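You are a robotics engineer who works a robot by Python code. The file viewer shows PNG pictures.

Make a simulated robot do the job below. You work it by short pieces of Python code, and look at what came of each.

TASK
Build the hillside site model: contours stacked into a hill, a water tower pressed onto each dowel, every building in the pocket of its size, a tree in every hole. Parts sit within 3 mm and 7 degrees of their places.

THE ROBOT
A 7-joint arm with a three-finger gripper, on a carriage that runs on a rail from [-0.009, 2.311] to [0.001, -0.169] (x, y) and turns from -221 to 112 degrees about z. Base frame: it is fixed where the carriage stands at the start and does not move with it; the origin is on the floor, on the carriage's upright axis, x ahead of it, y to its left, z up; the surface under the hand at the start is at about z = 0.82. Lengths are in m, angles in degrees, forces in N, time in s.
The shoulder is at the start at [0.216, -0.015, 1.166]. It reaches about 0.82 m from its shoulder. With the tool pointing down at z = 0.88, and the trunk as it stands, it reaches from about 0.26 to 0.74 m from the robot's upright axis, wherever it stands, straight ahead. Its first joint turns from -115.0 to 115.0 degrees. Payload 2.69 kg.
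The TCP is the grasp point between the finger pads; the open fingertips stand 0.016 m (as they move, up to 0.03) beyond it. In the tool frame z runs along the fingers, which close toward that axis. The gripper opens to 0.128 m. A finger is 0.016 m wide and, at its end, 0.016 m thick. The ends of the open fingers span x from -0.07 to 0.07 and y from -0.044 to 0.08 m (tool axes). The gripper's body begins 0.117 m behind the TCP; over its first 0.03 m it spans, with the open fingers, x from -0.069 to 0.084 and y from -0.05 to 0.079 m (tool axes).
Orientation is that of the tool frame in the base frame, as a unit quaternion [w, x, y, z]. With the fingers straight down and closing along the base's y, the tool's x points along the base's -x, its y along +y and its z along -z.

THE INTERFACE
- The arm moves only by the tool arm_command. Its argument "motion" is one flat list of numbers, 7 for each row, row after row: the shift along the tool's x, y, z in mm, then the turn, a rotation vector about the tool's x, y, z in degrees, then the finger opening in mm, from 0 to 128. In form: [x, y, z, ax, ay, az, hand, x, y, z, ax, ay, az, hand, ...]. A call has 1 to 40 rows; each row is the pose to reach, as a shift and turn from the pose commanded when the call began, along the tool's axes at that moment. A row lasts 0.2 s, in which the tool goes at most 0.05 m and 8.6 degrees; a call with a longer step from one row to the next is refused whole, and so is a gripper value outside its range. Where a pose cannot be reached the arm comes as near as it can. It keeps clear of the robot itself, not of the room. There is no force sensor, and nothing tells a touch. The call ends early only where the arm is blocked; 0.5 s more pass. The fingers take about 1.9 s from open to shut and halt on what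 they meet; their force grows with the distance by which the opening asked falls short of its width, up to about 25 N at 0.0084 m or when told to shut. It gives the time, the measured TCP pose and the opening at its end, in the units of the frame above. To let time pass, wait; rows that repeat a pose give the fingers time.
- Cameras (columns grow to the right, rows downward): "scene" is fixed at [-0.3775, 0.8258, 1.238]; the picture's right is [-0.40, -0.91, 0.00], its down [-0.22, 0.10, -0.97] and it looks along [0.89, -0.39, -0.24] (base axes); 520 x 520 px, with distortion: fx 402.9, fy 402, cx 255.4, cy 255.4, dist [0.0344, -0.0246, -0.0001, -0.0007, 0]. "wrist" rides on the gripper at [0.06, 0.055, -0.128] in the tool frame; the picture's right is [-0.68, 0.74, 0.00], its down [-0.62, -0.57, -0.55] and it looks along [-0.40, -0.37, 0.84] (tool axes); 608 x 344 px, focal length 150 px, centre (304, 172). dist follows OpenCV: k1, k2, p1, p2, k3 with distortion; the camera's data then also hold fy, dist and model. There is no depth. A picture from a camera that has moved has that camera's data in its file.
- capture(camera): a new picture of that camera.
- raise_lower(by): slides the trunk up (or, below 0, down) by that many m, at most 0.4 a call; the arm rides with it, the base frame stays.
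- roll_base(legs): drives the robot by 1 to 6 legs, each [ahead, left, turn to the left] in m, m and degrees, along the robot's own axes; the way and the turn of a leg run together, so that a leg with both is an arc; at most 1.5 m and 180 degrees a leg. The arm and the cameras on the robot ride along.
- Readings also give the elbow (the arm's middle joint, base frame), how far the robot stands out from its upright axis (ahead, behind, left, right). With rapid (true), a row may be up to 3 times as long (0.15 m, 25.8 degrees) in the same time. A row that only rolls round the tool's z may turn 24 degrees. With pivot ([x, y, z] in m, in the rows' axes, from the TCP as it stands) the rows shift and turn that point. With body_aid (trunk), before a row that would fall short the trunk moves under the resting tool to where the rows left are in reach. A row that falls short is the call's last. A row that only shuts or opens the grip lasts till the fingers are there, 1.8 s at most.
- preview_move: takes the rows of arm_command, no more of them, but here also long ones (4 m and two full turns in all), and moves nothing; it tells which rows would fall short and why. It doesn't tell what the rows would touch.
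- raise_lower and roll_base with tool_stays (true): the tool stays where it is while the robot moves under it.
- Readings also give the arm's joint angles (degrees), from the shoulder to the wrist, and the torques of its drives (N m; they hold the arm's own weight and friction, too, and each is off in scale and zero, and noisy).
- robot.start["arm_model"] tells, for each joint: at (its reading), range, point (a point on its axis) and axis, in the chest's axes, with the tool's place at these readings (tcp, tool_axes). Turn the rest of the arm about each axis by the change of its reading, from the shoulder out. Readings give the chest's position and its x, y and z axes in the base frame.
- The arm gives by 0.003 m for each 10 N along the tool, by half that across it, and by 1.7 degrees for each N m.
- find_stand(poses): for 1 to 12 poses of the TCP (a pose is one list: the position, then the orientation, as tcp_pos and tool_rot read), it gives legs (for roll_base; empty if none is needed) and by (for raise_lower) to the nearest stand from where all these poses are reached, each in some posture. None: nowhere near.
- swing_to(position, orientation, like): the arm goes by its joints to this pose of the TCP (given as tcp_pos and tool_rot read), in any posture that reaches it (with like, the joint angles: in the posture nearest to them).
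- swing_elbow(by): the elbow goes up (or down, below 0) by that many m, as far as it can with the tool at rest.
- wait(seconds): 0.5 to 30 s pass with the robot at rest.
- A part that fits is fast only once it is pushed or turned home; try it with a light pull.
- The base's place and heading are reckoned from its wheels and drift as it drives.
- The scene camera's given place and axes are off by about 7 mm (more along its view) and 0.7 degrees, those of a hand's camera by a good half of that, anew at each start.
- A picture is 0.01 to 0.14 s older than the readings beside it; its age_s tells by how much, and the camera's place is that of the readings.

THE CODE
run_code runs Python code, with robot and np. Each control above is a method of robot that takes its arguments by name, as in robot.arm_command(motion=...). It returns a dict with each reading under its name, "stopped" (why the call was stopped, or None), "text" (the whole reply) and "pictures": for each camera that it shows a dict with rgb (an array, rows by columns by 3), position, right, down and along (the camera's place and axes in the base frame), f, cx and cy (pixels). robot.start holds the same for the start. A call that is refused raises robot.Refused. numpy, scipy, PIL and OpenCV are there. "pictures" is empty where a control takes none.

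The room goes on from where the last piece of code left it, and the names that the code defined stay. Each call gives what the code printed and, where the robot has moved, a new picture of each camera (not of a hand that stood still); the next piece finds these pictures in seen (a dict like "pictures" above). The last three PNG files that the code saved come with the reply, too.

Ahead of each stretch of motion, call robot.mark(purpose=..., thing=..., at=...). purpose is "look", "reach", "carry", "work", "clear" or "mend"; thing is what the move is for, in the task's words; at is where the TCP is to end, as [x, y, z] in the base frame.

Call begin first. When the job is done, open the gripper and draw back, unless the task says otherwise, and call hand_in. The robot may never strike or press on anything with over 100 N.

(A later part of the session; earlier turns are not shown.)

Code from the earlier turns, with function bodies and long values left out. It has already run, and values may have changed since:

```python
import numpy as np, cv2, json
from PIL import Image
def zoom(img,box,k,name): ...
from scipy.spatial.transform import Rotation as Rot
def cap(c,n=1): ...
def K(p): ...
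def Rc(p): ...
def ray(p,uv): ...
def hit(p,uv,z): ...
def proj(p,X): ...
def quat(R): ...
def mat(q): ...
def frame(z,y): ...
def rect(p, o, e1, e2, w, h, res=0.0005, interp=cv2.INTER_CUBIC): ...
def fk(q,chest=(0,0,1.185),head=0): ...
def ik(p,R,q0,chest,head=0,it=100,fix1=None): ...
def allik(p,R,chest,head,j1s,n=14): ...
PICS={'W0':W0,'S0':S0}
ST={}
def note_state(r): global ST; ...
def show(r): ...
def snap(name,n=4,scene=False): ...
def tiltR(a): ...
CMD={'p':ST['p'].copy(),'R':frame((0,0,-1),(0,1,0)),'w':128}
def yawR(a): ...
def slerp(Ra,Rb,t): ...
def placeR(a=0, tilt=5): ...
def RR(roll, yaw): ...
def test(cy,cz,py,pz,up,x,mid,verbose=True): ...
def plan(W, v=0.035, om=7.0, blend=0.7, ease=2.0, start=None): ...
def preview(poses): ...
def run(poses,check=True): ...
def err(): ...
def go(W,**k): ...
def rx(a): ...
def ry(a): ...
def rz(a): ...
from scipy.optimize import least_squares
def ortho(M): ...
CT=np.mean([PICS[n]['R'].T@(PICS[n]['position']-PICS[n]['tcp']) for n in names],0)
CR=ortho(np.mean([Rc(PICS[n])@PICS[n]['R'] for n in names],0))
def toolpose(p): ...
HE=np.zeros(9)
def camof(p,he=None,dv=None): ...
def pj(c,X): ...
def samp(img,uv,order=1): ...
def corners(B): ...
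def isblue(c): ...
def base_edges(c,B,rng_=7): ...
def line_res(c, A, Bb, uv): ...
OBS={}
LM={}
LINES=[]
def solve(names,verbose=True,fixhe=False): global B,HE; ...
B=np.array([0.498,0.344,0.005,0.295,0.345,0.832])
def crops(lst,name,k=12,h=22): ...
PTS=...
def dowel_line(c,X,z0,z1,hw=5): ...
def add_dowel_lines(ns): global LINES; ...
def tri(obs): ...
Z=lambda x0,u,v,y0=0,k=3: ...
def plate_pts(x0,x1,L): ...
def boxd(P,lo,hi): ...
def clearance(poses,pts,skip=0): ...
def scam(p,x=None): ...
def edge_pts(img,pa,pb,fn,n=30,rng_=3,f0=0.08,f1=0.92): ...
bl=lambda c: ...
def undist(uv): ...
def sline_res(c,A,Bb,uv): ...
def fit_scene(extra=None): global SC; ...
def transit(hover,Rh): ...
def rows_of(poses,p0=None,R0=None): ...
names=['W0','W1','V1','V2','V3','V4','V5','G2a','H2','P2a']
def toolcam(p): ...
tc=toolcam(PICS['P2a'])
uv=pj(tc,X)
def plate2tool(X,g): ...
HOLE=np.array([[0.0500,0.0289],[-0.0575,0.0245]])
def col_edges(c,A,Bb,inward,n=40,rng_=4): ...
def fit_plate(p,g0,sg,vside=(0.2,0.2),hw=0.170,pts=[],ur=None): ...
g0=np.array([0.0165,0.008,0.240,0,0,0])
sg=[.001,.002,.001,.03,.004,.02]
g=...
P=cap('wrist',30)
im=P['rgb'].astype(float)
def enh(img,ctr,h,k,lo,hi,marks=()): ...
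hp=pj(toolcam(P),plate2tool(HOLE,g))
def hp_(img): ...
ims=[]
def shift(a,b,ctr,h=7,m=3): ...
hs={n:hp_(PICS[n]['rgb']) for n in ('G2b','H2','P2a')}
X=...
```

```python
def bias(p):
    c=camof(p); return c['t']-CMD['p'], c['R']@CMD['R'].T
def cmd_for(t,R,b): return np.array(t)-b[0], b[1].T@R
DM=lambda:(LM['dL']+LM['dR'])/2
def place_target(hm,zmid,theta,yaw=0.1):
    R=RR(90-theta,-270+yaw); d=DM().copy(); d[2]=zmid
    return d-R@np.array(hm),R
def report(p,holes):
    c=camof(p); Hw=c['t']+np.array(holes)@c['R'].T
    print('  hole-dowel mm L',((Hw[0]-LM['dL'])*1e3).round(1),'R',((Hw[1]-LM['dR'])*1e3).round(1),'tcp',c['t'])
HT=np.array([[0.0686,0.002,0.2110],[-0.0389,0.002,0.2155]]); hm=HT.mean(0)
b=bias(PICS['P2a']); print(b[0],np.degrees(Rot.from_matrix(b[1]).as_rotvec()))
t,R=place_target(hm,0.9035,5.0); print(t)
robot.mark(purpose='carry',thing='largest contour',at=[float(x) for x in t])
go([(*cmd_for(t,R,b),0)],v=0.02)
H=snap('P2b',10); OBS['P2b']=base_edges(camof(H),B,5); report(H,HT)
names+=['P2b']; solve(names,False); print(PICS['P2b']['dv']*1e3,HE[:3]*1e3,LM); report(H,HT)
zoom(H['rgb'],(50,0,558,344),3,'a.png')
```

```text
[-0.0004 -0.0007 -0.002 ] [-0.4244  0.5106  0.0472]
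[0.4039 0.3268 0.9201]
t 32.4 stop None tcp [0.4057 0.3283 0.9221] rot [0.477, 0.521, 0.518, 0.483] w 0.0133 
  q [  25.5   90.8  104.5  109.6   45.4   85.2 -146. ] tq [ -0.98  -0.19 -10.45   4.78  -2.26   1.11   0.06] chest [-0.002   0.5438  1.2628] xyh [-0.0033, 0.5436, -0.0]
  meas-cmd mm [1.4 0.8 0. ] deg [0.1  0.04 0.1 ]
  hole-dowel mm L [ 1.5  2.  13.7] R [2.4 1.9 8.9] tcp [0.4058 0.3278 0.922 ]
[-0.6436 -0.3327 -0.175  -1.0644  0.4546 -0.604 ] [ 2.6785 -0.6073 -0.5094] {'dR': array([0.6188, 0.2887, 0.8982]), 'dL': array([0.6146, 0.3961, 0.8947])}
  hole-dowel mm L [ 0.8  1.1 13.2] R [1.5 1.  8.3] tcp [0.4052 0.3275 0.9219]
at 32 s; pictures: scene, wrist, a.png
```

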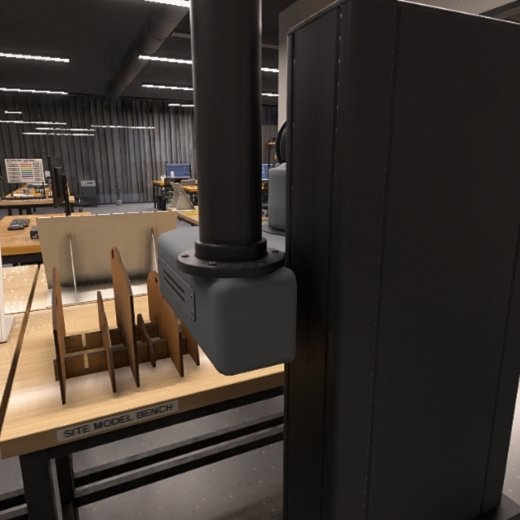

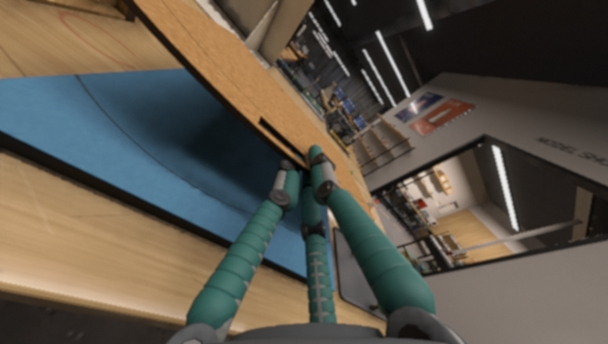

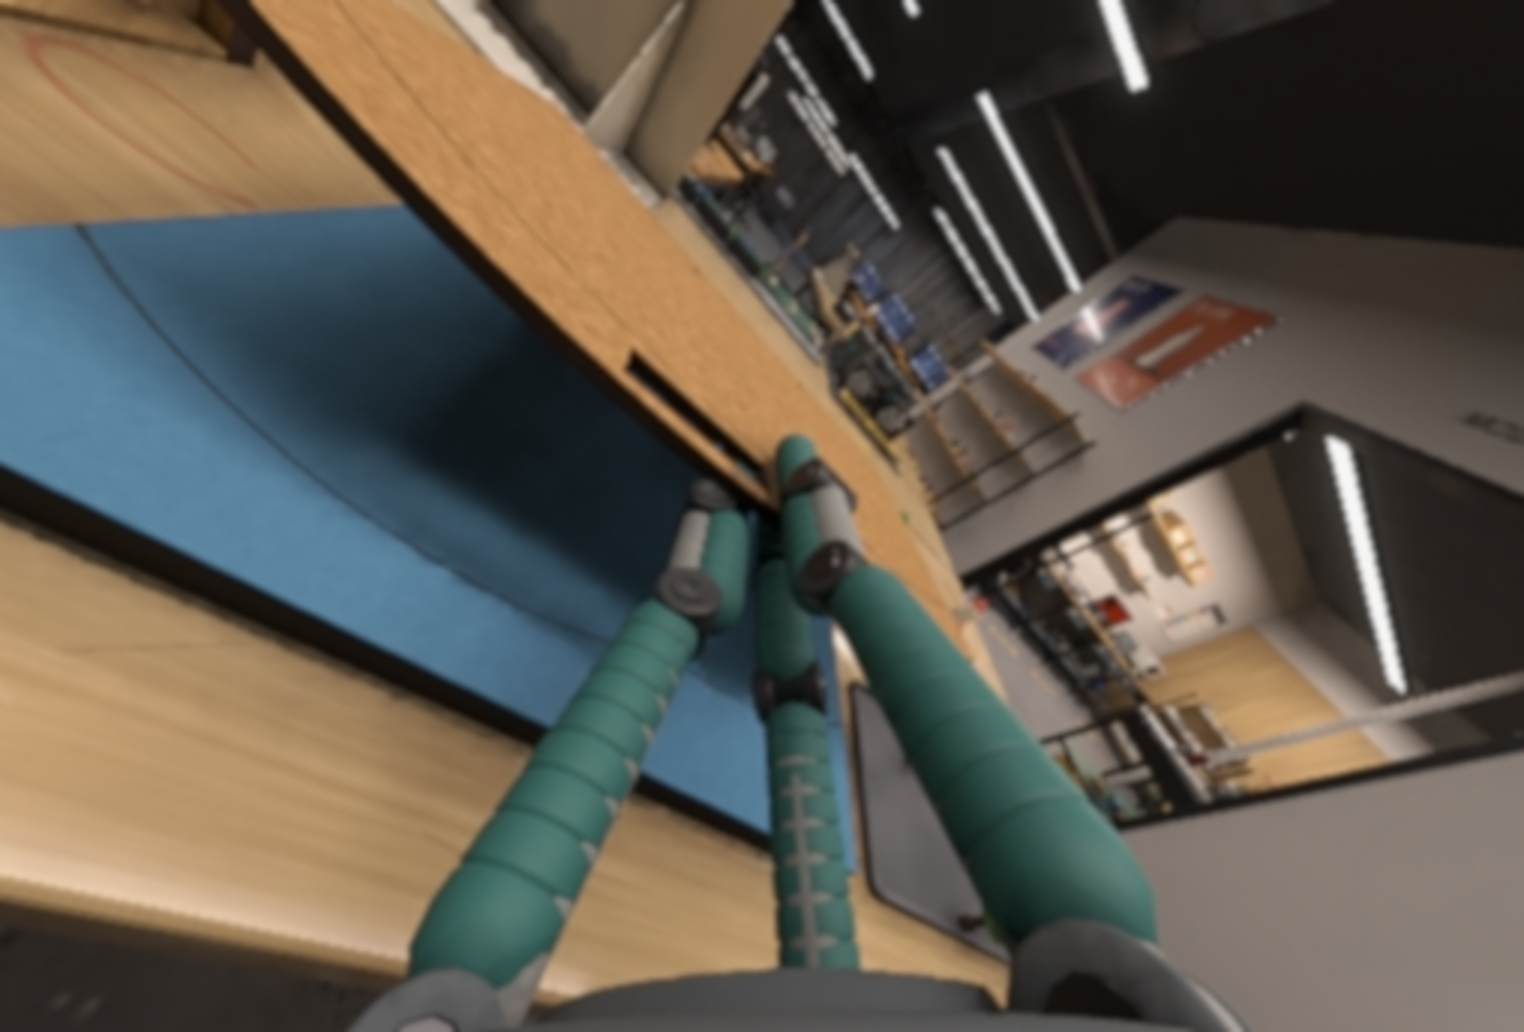

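```python
b=bias(PICS['P2b']); b=(b[0],b[1])
t1,R=place_target(hm,0.902,5.0); t2,R=place_target(hm,0.887,5.0)
robot.mark(purpose='carry',thing='largest contour',at=[float(x) for x in t2])
go([(*cmd_for(t1,R,b),0),(*cmd_for(t2,R,b),0)],v=0.005,blend=0.3,ease=1)
H=snap('P2c',10); report(H,HT)
hp=pj(toolcam(H),HT+[0,.0025,0])
crops([(PICS[n]['rgb'],u,[]) for n in ('P2b','P2c') for u in (hp[0],hp[1],(238,35))],'a.png',k=10,h=20)
```

```text
t 33.8 stop None tcp [0.4039 0.3273 0.9061] rot [0.486, 0.513, 0.515, 0.486] w 0.0133 
  q [  27.    90.1  108.9  103.9   43.1   86.7 -145.7] tq [ -0.34   0.45 -10.65   2.65   0.09   0.24   0.11] chest [-0.002   0.5444  1.2634] xyh [-0.0033, 0.5436, -0.0]
  meas-cmd mm [0.6 0.1 2.3] deg [-0.03 -1.77  0.22]
  hole-dowel mm L [-1.2  0.5  1. ] R [-0.6  0.3 -2.7] tcp [0.4028 0.3274 0.9057]
at 34 s; pictures: scene, wrist, a.png
```

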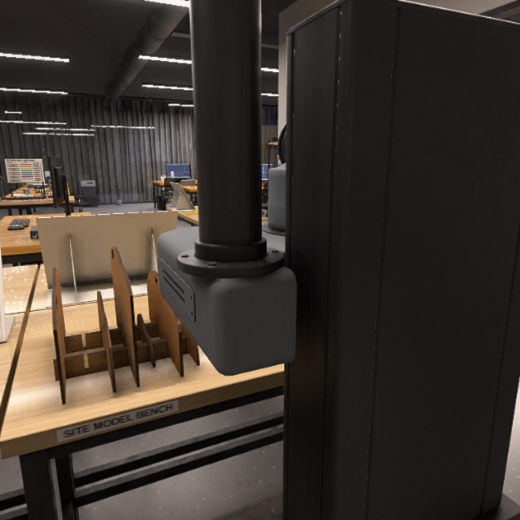

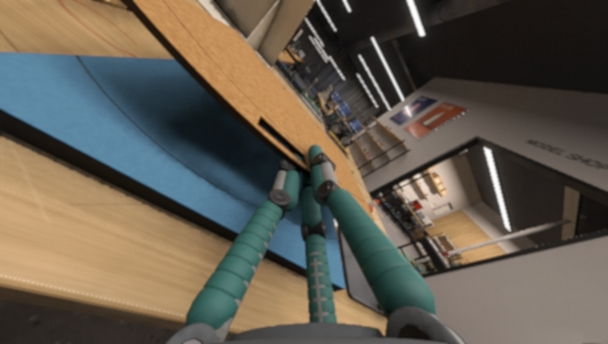

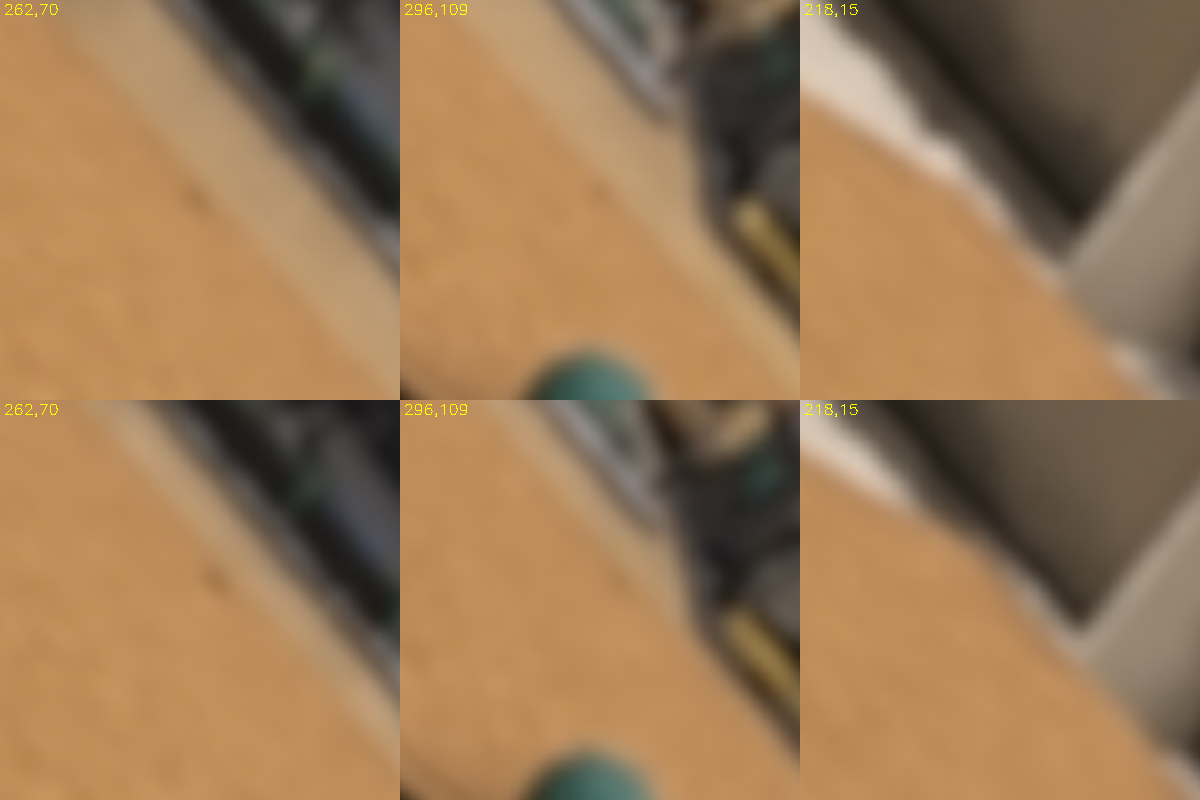

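```python
def spot(img,uv,h=4):
    # fit a dark blob on a smooth ground (red channel)
    u0,v0=int(round(uv[0])),int(round(uv[1])); V,U=np.mgrid[v0-h:v0+h+1,u0-h:u0+h+1]
    I=img[V,U].astype(float); I=I[...,0]+I[...,1]
    al=((U-uv[0])*0.67+(V-uv[1])*0.74); pe=((U-uv[0])*0.74-(V-uv[1])*0.67); m=(np.abs(pe)<2.3)&(pe<1.6)
    def res(x):
        a=al-x[0]; p=pe-x[1]
        return (x[2]+x[3]*al+x[4]*pe+x[5]*pe**2-x[6]*np.exp(-a*a/(2*1.35**2)-p*p/(2*0.95**2))-I)[m]
    r=least_squares(res,[0,0,I.mean(),0,0,0,20]); x=r.x
    return np.array([uv[0]+0.67*x[0]+0.74*x[1],uv[1]+0.74*x[0]-0.67*x[1]]),x[6]
def at_z(c,uv,z):
    d=ray(c,[uv])[0]; return c['position']+d*(z-c['position'][2])/d[2]
OBS['P2c']=base_edges(camof(PICS['P2c']),B,5); names+=['P2c']; solve(names)
for n,us in (('P2b',[(281.6,89.7),(316,128.2)]),('P2c',[(283.6,88),(318,127)])):
    c=camof(PICS[n])
    for u,z,k in zip(us,(0.211,0.2155),('dL','dR')):
        uv,a=spot(PICS[n]['rgb'],u); X=at_z(toolcam(PICS[n]),uv,z); Xw=c['t']+c['R']@X
        print(n,uv.round(2),round(a),(X*1e3).round(1),'minus dowel',((Xw-LM[k])*1e3).round(1),Xw[2].round(4))
```

```text
cost 78.99370081985926 
HE mm [ 2.8668 -0.7357 -0.4973] deg [-0.1062 -0.1884 -0.3656] [-0.1421 -0.2552 -0.1413] 
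 sd [0.5018 0.7123 0.5026] [0.0795 0.0845 0.0621] [0.2824 0.29   0.2187]
B [0.4982 0.3454 0.0021 0.2909 0.3416 0.8393] sd [0.362  0.3399 1.3508 0.4922 0.6643 0.5176]
dR [0.6188 0.2885 0.8983] sd [0.8263 0.741  1.6233]
dL [0.6146 0.3959 0.8948] sd [0.7963 0.3639 1.9471]
W0 [-0.54  0.79  0.01] [ 0.   -0.    0.15] 33
W1 [-0.88  0.1   0.15] [-0.01  0.01  0.11] 144
V1 [-0.09  0.01 -0.  ] [-0.    0.02  0.  ] 185
V2 [ 0.13  0.08 -0.65] [ 0.   -0.04  0.02] 92
V3 [0.11 0.14 0.44] [ 0.04 -0.   -0.1 ] 109
V4 [-0.1   0.05  0.01] [0.01 0.02 0.01] 83
V5 [-0.28 -0.09  0.2 ] [-0.06  0.07 -0.06] 41
G2a [ 0.25  0.04 -0.17] [ 0.04 -0.05  0.06] 27
H2 [ 0.   -0.18  0.05] [-0.06  0.    0.  ] 18
P2a [0.48 0.12 0.25] [ 0.01 -0.03  0.03] 79
P2b [-0.79 -0.46 -0.17] [-0.08  0.03 -0.04] 54
P2c [ 0.31  0.29 -0.06] [ 0.03 -0.01  0.04] 65
P2b [281.63  89.89] 30 [ 69.5   4.7 211. ] minus dowel [ 0.9  2.  15.8] 0.9105
P2b [316.19 128.35] 17 [-37.5   4.9 215.5] minus dowel [ 1.6  2.3 11.1] 0.9094
P2c [283.59  87.97] 37 [ 69.2  10.  211. ] minus dowel [-0.5  1.7  9. ] 0.9037
P2c [317.79 127.13] 18 [-37.9   9.4 215.5] minus dowel [0.2 2.  4.6] 0.9029
at 34 s; pictures: none, as the robot has not moved
```

```python
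HT=np.array([[0.0694,0.0022,0.2110],[-0.0377,0.0022,0.2155]]); hm=HT.mean(0)
p0=CMD['p'].copy(); R=CMD['R']; print(p0)
def at(dx,dy,z): return (np.array([p0[0]+dx*1e-3,p0[1]+dy*1e-3,z]),R,0)
robot.mark(purpose='mend',thing='largest contour',at=[float(p0[0]),float(p0[1]-.0016),0.903])
run([at(0,0,.911),at(0,-0.6,.918),at(0,-1.6,.919),at(0,-1.6,.916),at(0,-1.6,.9125),at(1.2,-1.6,.912),at(2.2,-1.6,.912),at(0,-1.6,.912),at(-2.2,-1.6,.9115),at(-1,-1.6,.911),at(0,-1.6,.908),at(0,-1.6,.904)])
H=snap('P2d',10); report(H,HT)
hp=pj(toolcam(H),HT+[0,.0025,0])
crops([(PICS[n]['rgb'],u,[]) for n in ('P2b','P2d') for u in (hp[0],hp[1],(238,35))],'a.png',k=10,h=20)
```

```text
[0.4033 0.3272 0.9038]
t 36.6 stop None tcp [0.4031 0.3252 0.9036] rot [0.48, 0.52, 0.518, 0.481] w 0.0133 
  q [  26.5   90.5  107.9  104.7   44.5   85.7 -145.2] tq [ -2.14  -0.21 -10.1    4.88  -1.48   0.74   0.01] chest [-0.0024  0.5441  1.2633] xyh [-0.0033, 0.5436, -0.0]
  meas-cmd mm [-0.2 -0.4 -0.4] deg [ 0.25 -0.56  0.04]
  hole-dowel mm L [-1.8 -1.6 -5. ] R [-1.6 -1.4 -9.1] tcp [0.4022 0.3252 0.9038]
at 37 s; pictures: scene, wrist, a.png
```

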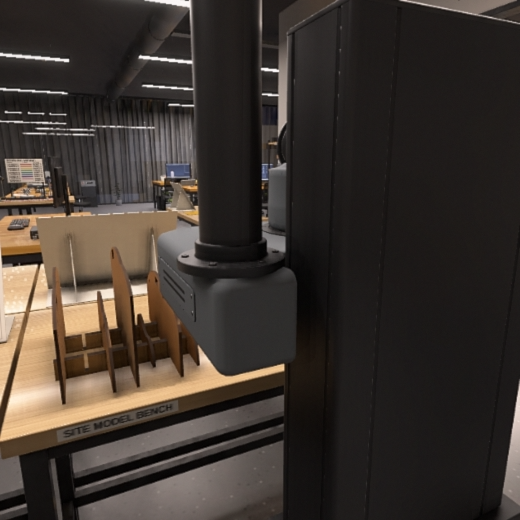

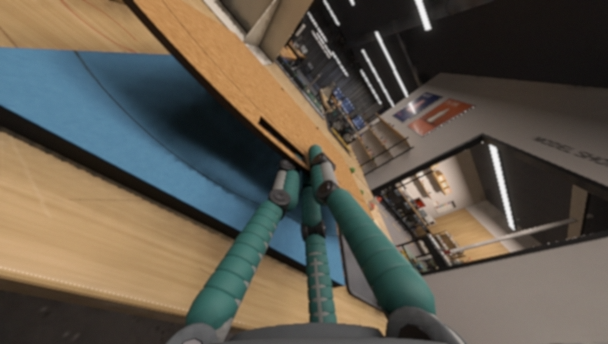

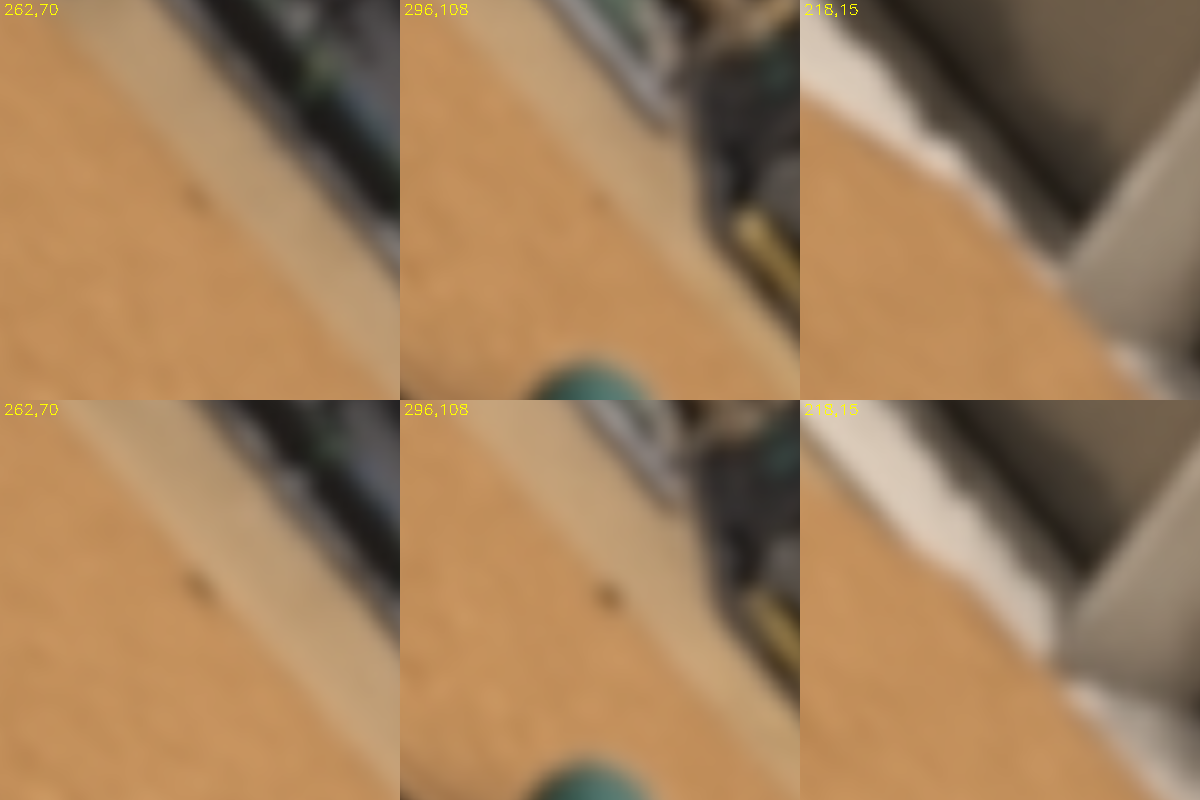

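```python
OBS['P2d']=base_edges(camof(PICS['P2d']),B,5); names+=['P2d']; solve(names,False); print(PICS['P2d']['dv']*1e3); report(PICS['P2d'],HT)
c=camof(PICS['P2d']); print('pred tips',pj(c,[LM['dL'],LM['dR']]), pj(c,[LM['dL']-[0,0,.003],LM['dR']-[0,0,.003]]))
print('pred holes',pj(toolcam(PICS['P2d']),HT+[0,.0025,0]))
print(bias(PICS['P2d'])[0])
im=PICS['P2d']['rgb']
Image.fromarray(np.hstack([enh(im,h,10,28,120,205,pj(c,[LM['dL'],LM['dR']])) for h in hp])).save('a.png')
for u,k in (((282,88.8),'dL'),((316.8,127.6),'dR')):
    uv,a=spot(im,u); d=ray(c,[uv])[0]; X=c['position']+d*(LM[k][0]-c['position'][0])/d[0]; print(uv,a,X,X-LM[k])
# table height and edge
for n in ('V3','P2a','P2b'):
    print(n,hit(camof(PICS[n]),{'V3':[Z(50,1228,10),Z(50,1145,800)],'P2a':[Z(50,10,915),Z(50,350,975)],'P2b':[Z(50,10,912),Z(50,350,975)]}[n],0.826))
```

```text
[ 0.0704  0.0631 -0.0118 -0.1794 -0.1343  0.5268]
  hole-dowel mm L [-1.8 -1.4 -5. ] R [-1.6 -1.2 -9.1] tcp [0.4023 0.3252 0.9038]
pred tips [[282.1075  88.2858]
 [318.05   125.9935]] [[281.0986  89.4379]
 [317.039  126.8528]]
pred holes [[281.6807  89.9486]
 [316.1853 128.446 ]]
[-0.001  -0.0003 -0.0002]
[281.959   88.7582] 57.13297392451748 [0.6146 0.3955 0.8939] [ 0.     -0.0004 -0.0008]
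[316.8837 127.7157] 72.02107615633034 [0.6188 0.2872 0.8937] [ 0.     -0.0013 -0.0046]
V3 [[0.3057 0.2287 0.826 ]
 [0.302  0.6629 0.826 ]]
P2a [[0.297  0.4089 0.826 ]
 [0.2977 0.3373 0.826 ]]
P2b [[0.2966 0.4042 0.826 ]
 [0.2969 0.35   0.826 ]]
at 37 s; pictures: a.png
```

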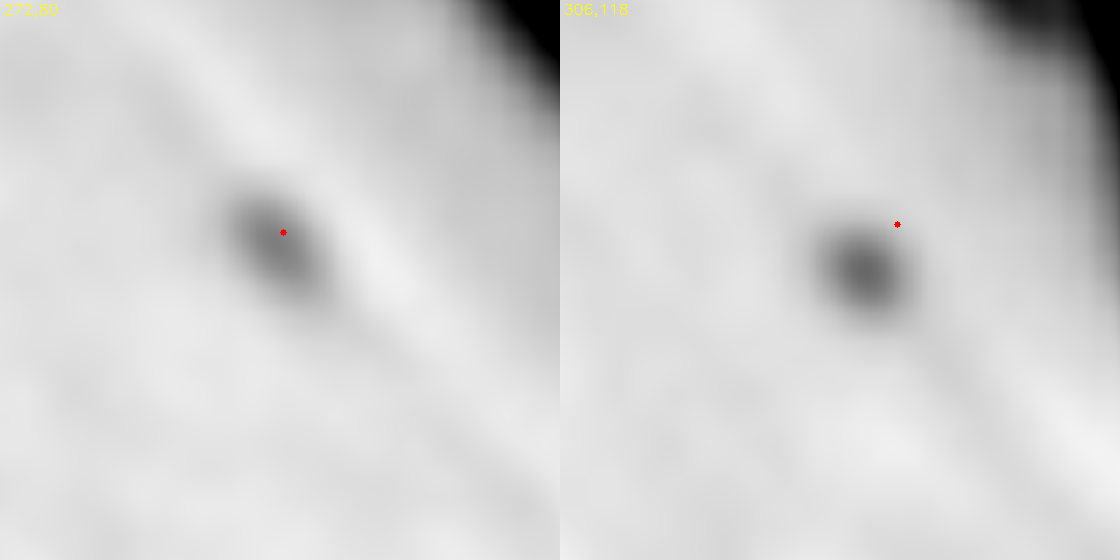

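```python
robot.mark(purpose='carry',thing='largest contour',at=[0.4045,0.3265,0.868])
run([at(0.6,-1.0,.903),at(1.1,-0.6,.900),at(1.1,-0.6,.895),at(1.1,-0.6,.890)])
H=snap('P2e',10); OBS['P2e']=base_edges(camof(H),B,5); report(H,HT)
c=camof(H); tp=pj(c,[LM['dL'],LM['dR']])
crops([(H['rgb'],u,list(tp)) for u in (hp[0],hp[1],(238,35))],'a.png',k=10,h=20)
```

```text
t 37.8 stop None tcp [0.4024 0.3253 0.8896] rot [0.48, 0.522, 0.52, 0.478] w 0.0133 
  q [  26.9   89.9  110.2  101.4   44.6   85.8 -144.4] tq [-2.77 -0.48 -8.35  5.64 -1.93  0.8  -0.01] chest [-0.0025  0.5441  1.2633] xyh [-0.0033, 0.5436, -0.0]
  meas-cmd mm [-2.  -1.3 -0.4] deg [ 0.08 -0.16 -0.13]
  hole-dowel mm L [ -2.   -2.2 -19.9] R [ -2.1  -1.9 -23.9] tcp [0.4019 0.3251 0.8905]
at 38 s; pictures: scene, wrist, a.png
```

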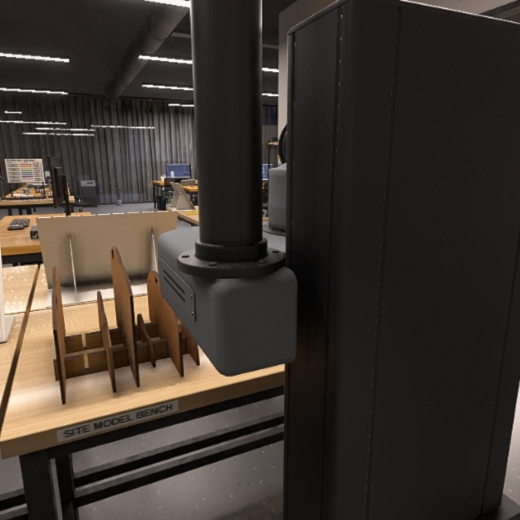

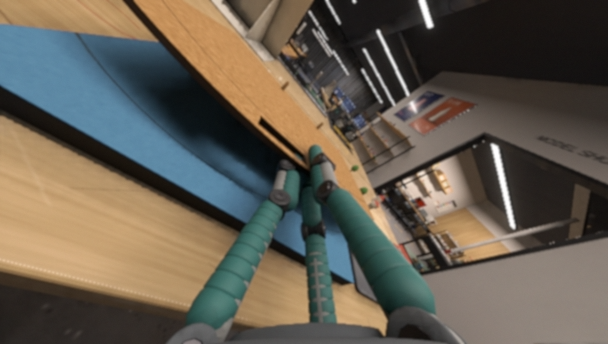

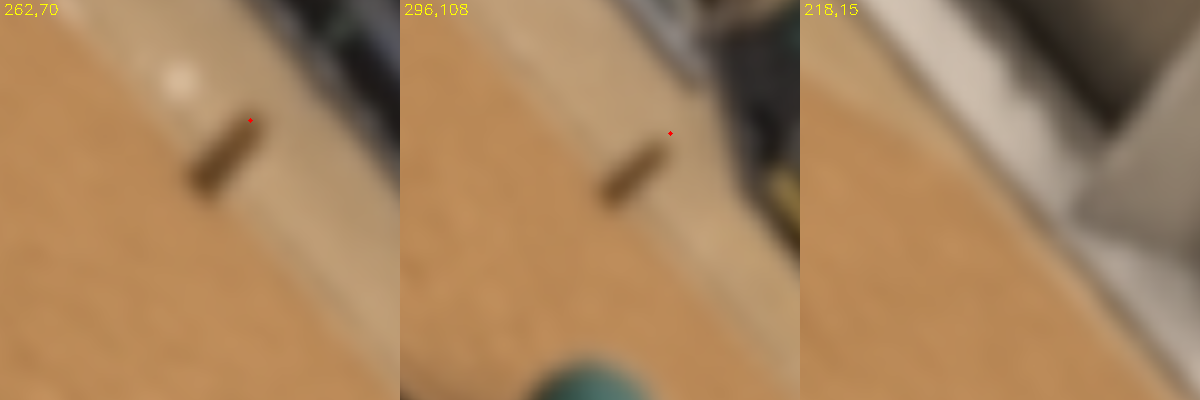

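```python
p1=np.array([0.4025,0.3253,0.868]); Rc1=CMD['R']
robot.mark(purpose='carry',thing='largest contour',at=[float(x) for x in p1])
go([(p1,Rc1,0)],v=0.007,ease=1)
H=snap('P2f',6)
zoom(H['rgb'],(50,0,558,344),3,'a.png')
```

```text
t 39.0 stop None tcp [0.4029 0.3264 0.8682] rot [0.478, 0.522, 0.52, 0.479] w 0.0133 
  q [  28.3   88.7  114.6   95.2   43.5   86.5 -142.7] tq [-1.76  0.26 -9.95  4.92 -1.47  0.95 -0.02] chest [-0.0017  0.544   1.2633] xyh [-0.0033, 0.5436, -0.0]
  meas-cmd mm [0.4 1.1 0.2] deg [ 0.25 -0.1   0.04]
at 39 s; pictures: scene, wrist, a.png
```

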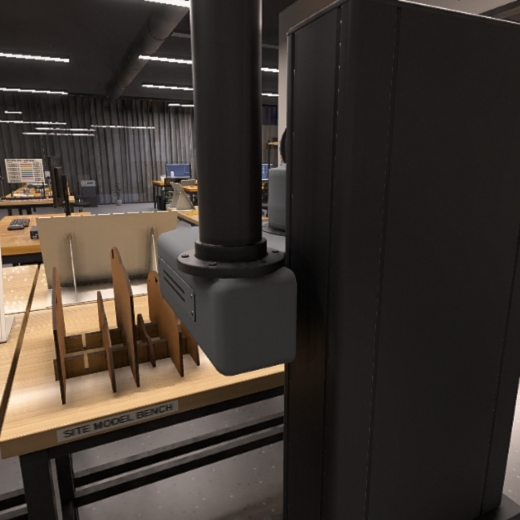

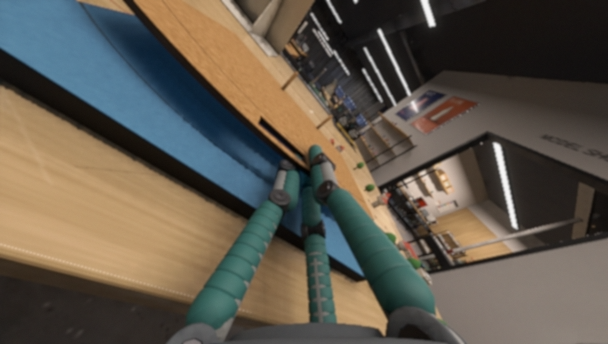

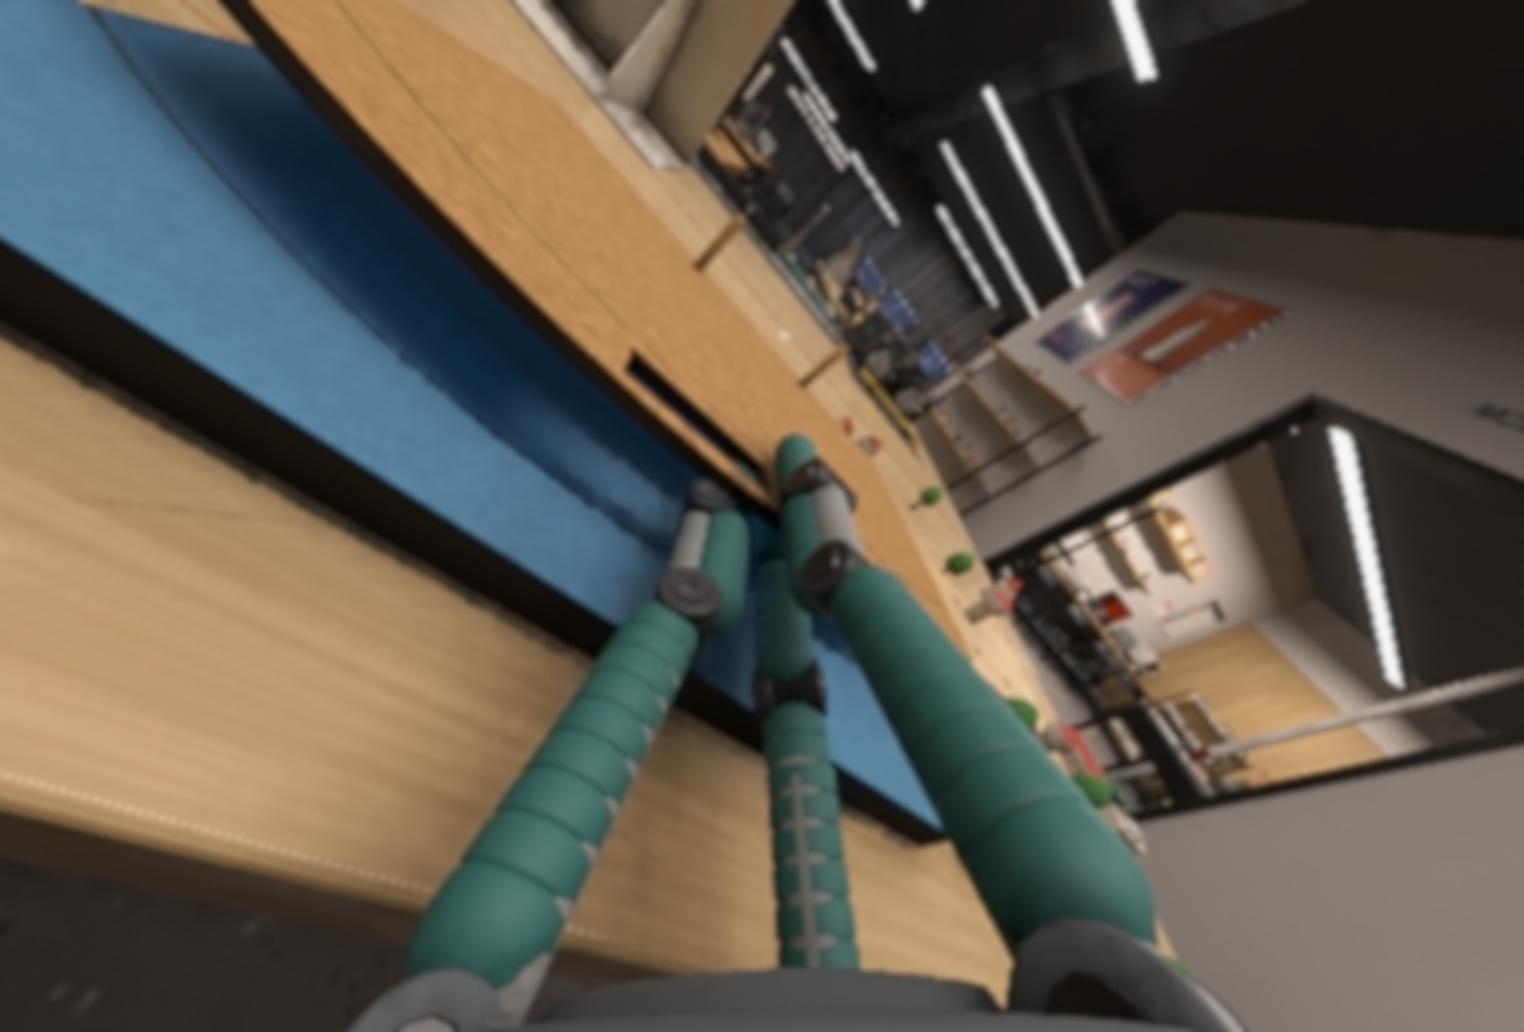

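```python
robot.mark(purpose='clear',thing='largest contour',at=[0.345,0.3253,0.875])
R8=RR(81.5,-270)
ps=[(p1,Rc1,24)]+plan([([0.385,0.3253,0.8665],slerp(Rc1,R8,.5),24),([0.360,0.3253,0.8645],R8,24),([0.346,0.3253,0.866],R8,26),([0.346,0.32,0.90],R8,30)],v=0.009,start=(p1,Rc1,24),ease=1.5)
print(len(ps))
run(ps)
H=snap('R2',6)
zoom(H['rgb'],(50,0,558,344),3,'a.png')
```

```text
13
t 42.4 stop None tcp [0.3465 0.3195 0.9001] rot [0.462, 0.536, 0.535, 0.462] w 0.0293 
  q [  33.9   97.2  104.   106.7   36.5   73.9 -136.2] tq [ -0.71  -0.38 -10.34   3.71  -1.33   0.95  -0.04] chest [-0.0019  0.5441  1.2633] xyh [-0.0033, 0.5436, -0.0]
  meas-cmd mm [ 0.5 -0.5  0.1] deg [ 0.05 -0.07 -0.06]
at 42 s; pictures: scene, wrist, a.png
```

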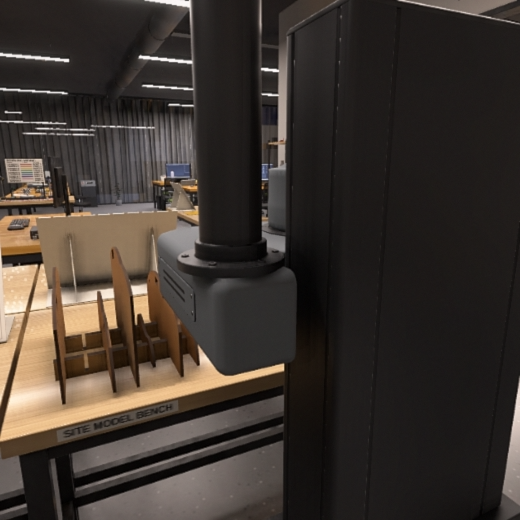

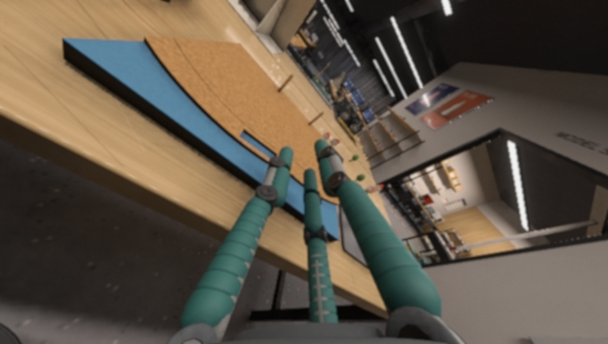

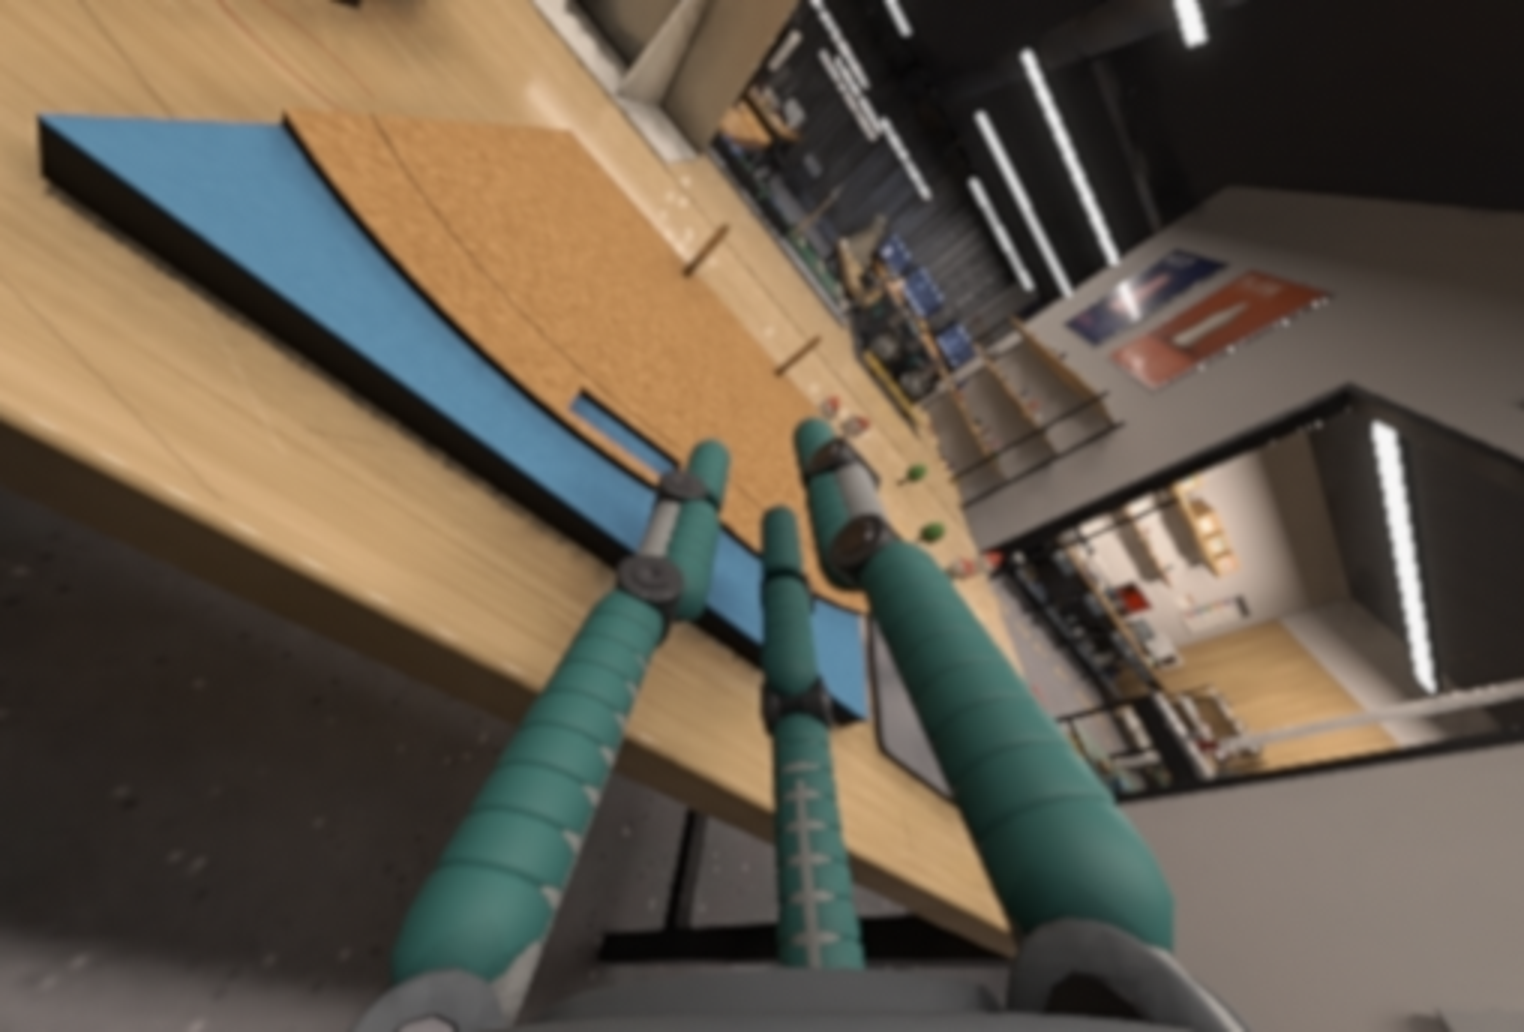

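```python
def dowel_dark(c,X,z0,z1,hw=3.5,n=8):
    out=[]; ss=np.arange(-hw,hw+.01,0.25)
    for z in np.linspace(z0,z1,n):
        u,u2=pj(c,[[X[0],X[1],z],[X[0],X[1],z+.002]]); t=u2-u; t/=np.linalg.norm(t); nn=np.array([-t[1],t[0]])
        for it in range(2):
            b=samp(c['rgb'],u+ss[:,None]*nn)[:,:2].sum(1); w=np.clip(np.linspace(b[0],b[-1],len(b))-b,0,None)
            if w.max()<30 or abs(b[0]-b[-1])>35: u=None; break
            w=np.clip(w-0.2*w.max(),0,None); u=u+nn*(w@ss)/w.sum()
        if u is not None: out.append(u)
    return np.array(out)
for n,z0,z1 in (('P2e',0.881,0.890),('P2f',0.860,0.885),('R2',0.853,0.888)):
    OBS[n]=base_edges(camof(PICS[n]),B,5); names.append(n)
    for k in ('dR','dL'):
        o=dowel_dark(camof(PICS[n]),LM[k],z0,z1)
        if len(o)>=2: LINES.append((n,k,o)); print(n,k,line_res(camof(PICS[n]),LM[k],LM[k]-[0,0,.05],o).round(2))
PTS+=[('R2','dL',np.array(Z(50,725,228)),0.6),('R2','dR',np.array(Z(50,818,339)),0.6),('P2e','dL',np.array([287.5,82.0]),0.6),('P2e','dR',np.array([322.5,122.6]),0.6)]
solve(names)
for n in ('P2c','P2d','P2e'): print(n); report(PICS[n],HT)
c=camof(PICS['R2'])
im=rect(c,(0.67,0.54,B[5]+0.005),(0,-1,0),(-1,0,0),0.39,0.34,0.0004); Image.fromarray(im).save('a.png')
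def tri3(obs): return tri([(camof(PICS[n]),uv) for n,uv in obs])
print('base bottom corner',hit(c,Z(50,44,178),0.826), hit(c,Z(50,40,116),B[5]))
d=ray(c,[Z(50,44,178)])[0]; print(c['position']+d*(corners(B)[1][1]-c['position'][1])/d[1])
for uv in (Z(50,283,124),Z(50,286,112)):
    d=ray(c,[uv])[0]; print(c['position']+d*(corners(B)[1][1]-c['position'][1])/d[1])
```

```text
P2e dR [-0.84 -0.82 -0.81 -0.8  -0.77 -0.75 -0.73 -0.72]
P2e dL [-0.47 -0.45 -0.47 -0.48 -0.5  -0.5  -0.51 -0.5 ]
P2f dR [-0.41 -0.42 -0.46 -0.44 -0.38 -0.42 -0.44 -0.51]
P2f dL [-0.24 -0.22 -0.2  -0.21 -0.18 -0.19 -0.25 -0.27]
R2 dR [-0.46 -0.46 -0.49 -0.54 -0.61 -0.59 -0.62 -0.64]
R2 dL [-0.35 -0.48 -0.45 -0.42 -0.44 -0.39]
cost 109.67242321489462 
HE mm [ 3.0157 -1.3491 -0.3906] deg [-0.1736 -0.243  -0.3548] [-0.2249 -0.2128 -0.1127] 
 sd [0.4559 0.6489 0.4608] [0.0742 0.0747 0.0579] [0.2542 0.2751 0.2028]
B [0.4983 0.3454 0.0017 0.2907 0.3411 0.8393] sd [0.348  0.3222 1.2597 0.4786 0.6165 0.4752]
dR [0.6201 0.2872 0.8954] sd [0.6093 0.4103 0.8386]
dL [0.6148 0.3956 0.8944] sd [0.6357 0.2311 0.8994]
W0 [-0.33  0.84  0.01] [ 0.   -0.    0.12] 33
W1 [-0.78 -0.35  0.12] [-0.   -0.    0.01] 144
V1 [-0.01 -0.13  0.03] [-0.04  0.   -0.  ] 185
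V2 [ 0.3   0.16 -0.7 ] [ 0.   -0.05  0.01] 92
V3 [-0.02 -0.04  0.49] [ 0.04 -0.   -0.13] 109
V4 [-0.15  0.01 -0.01] [ 0.    0.03 -0.  ] 83
V5 [-0.32 -0.09  0.22] [-0.07  0.08 -0.07] 41
G2a [ 0.22  0.02 -0.14] [ 0.03 -0.04  0.05] 27
H2 [ 0.   -0.19  0.06] [-0.07 -0.   -0.  ] 18
P2a [0.47 0.11 0.24] [ 0.01 -0.02  0.01] 79
P2b [-0.81 -0.45 -0.11] [-0.08  0.03 -0.05] 54
P2c [0.4  0.29 0.05] [ 0.04 -0.01  0.02] 65
P2d [0.16 0.08 0.11] [-0.   -0.    0.01] 66
P2e [ 0.23  0.1  -0.4 ] [-0.06  0.01  0.06] 51
P2f [-0.31 -0.08 -0.12] [-0.02 -0.01  0.03] 34
R2 [-0.15  0.21  0.18] [-0.01 -0.02  0.03] 46
P2c
  hole-dowel mm L [-1.   2.1  1.6] R [-1.5  3.4  0.4] tcp [0.4032 0.3277 0.9058]
P2d
  hole-dowel mm L [-1.8 -1.2 -4.5] R [-2.7  0.  -6.1] tcp [0.4024 0.3252 0.9039]
P2e
  hole-dowel mm L [ -2.   -1.7 -20.1] R [ -3.1  -0.4 -21.4] tcp [0.4022 0.3252 0.8901]
base bottom corner [0.3506 0.5109 0.826 ] [0.354  0.5147 0.8393]
[0.3551 0.5157 0.8206]
[0.4183 0.5157 0.8396]
[0.4184 0.5157 0.8442]
at 42 s; pictures: a.png
```

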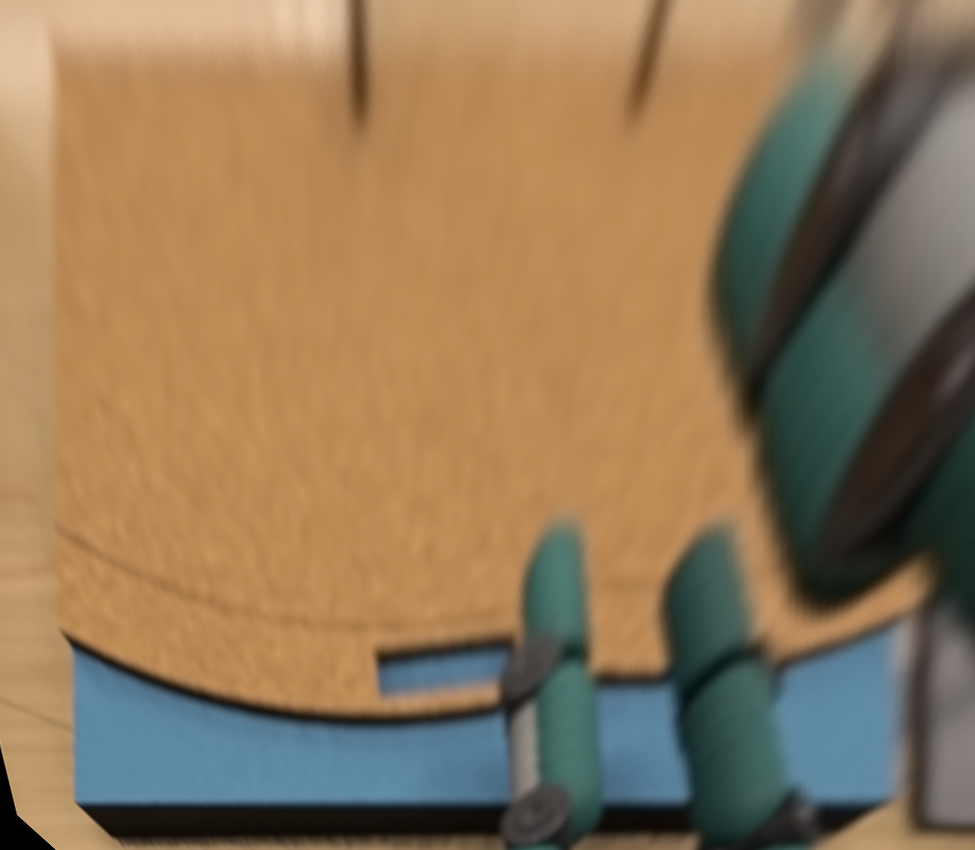

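```python
import pickle
def back_path(p_t,R_t,q_guess=(-10,-22,30,105,-15,55,-160),zmin=1.10,n=8,w=30):
    ch=ST['chest']; qa=ST['q'].copy(); qb,ok=ik(p_t,R_t,q_guess,ch)
    pa,Ra=fk(qa,ch)[:2]; W=[]
    for t in np.linspace(0,1,n+1)[1:]:
        p,R,_,_=fk(qa+(qb-qa)*t,ch)
        W.append([p+(1-t)*(CMD['p']-pa),R,w])
    W[-1]=[np.array(p_t),R_t,w]
    return W,qb
HAND=np.array([[x,y,z] for x in (-.03,0,.03) for y in (-.025,.035) for z in (.03,0,-.06)]+[[x,y,z] for x in (-.07,0,.085) for y in (-.05,.08) for z in (-.117,-.18)])
W,qb=back_path([0.505,0.754,1.115],RR(0,0)); print(qb)
tot=0; Rp_=CMD['R']
for p,R,w in W:
    tot+=np.degrees(Rot.from_matrix(Rp_.T@R).magnitude()); Rp_=R; print(p.round(3),R[:,2].round(2),round(tot))
cH=camof(PICS['V4'])
Image.fromarray(np.vstack([rect(camof(PICS[n]),(0.32,0.7465,1.09),(1,0,0),(0,0,-1),0.39,0.14,0.0004) for n in ('V4','V1')]+[rect(camof(PICS[n]),(0.32,0.7515,1.09),(1,0,0),(0,0,-1),0.39,0.14,0.0004) for n in ('G2a',)])).save('a.png')
```

```text
[  -9.2896  -23.0154   22.5476  106.6423  -15.9271   59.4072 -163.6264]
[0.358 0.366 0.908] [ 0.87  0.41 -0.25] 32
[0.366 0.4   0.918] [ 0.59  0.71 -0.38] 64
[0.381 0.426 0.932] [ 0.23  0.82 -0.52] 96
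[0.408 0.453 0.951] [-0.11  0.74 -0.67] 129
[0.445 0.493 0.977] [-0.31  0.51 -0.8 ] 162
[0.485 0.556 1.013] [-0.34  0.25 -0.91] 194
[0.51  0.645 1.059] [-0.21  0.06 -0.98] 227
[0.505 0.754 1.115] [ 0.  0. -1.] 259
at 42 s; pictures: a.png
```

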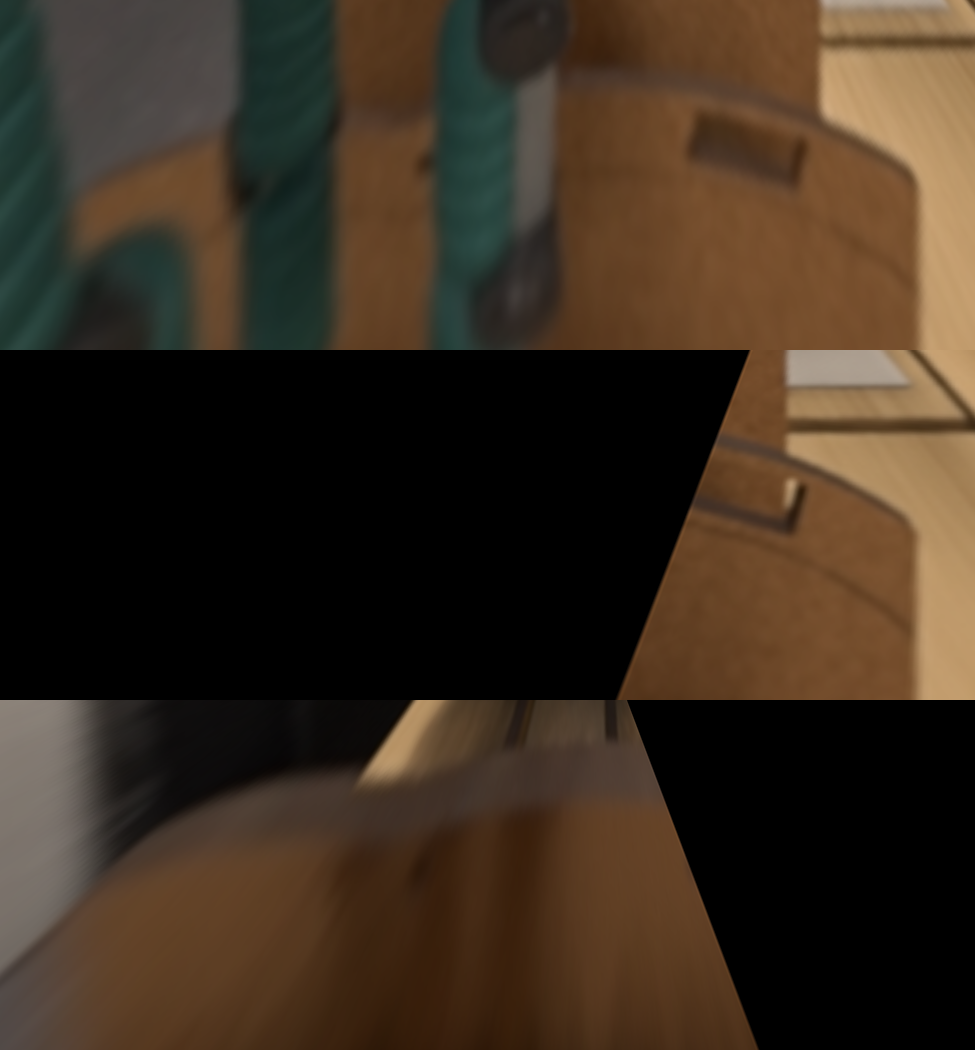

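```python
FLOOR=0.8262
RACK={1:(0.8749,1.03),3:(0.7909,0.96),4:(0.7489,1.056),5:(0.7069,0.893),6:(0.6649,0.995),7:(0.6229,0.927)}
def reach_plate(k,x,ztop,depth=0.015,bump=0.05):
    y=RACK[k][0]+0.0062; zg=ztop-depth
    W,qb=back_path([x,y,ztop+0.075],RR(0,0))
    for i,w in enumerate(W[:-1]): w[0]=w[0]+np.array([0,0,bump*np.sin(np.pi*((i+1)/8)**1.5)])
    W+=[[np.array([x,y,ztop+0.04]),RR(0,0),30,0.02],[np.array([x,y-0.0005,zg]),RR(0,0),30,0.018]]
    return plan(W,v=0.04,om=7.6,blend=0.6,ease=2),qb
def small(d,th=0.05): return {k:v for k,v in d.items() if v[0]<th}
ps,qb=reach_plate(4,0.515,1.0495)
print(len(ps),qb.round(0),small(clearance(ps[:-5],HAND)),preview(ps)[:200])
for p,R,w in ps[-9:]: print(p,np.degrees(Rot.from_matrix(R.T@RR(0,0)).magnitude()).round(1))
```

```text
41 [  -9.  -22.   23.  103.  -17.   63. -166.] {'rack4': (0.028, 33), 'body': (0.0, 7), 'low': (-0.007, 0)} every row is in reach
[0.5176 0.6995 1.1085] 16.0
[0.5164 0.7256 1.1158] 8.5
[0.5154 0.7471 1.1185] 2.3
[0.515  0.7546 1.1064] 0.1
[0.515  0.755  1.0876] 0.0
[0.515  0.7549 1.0694] 0.0
[0.515  0.7548 1.0515] 0.0
[0.515  0.7546 1.0385] 0.0
[0.515  0.7546 1.0345] 0.0
at 42 s; pictures: scene, wrist
```

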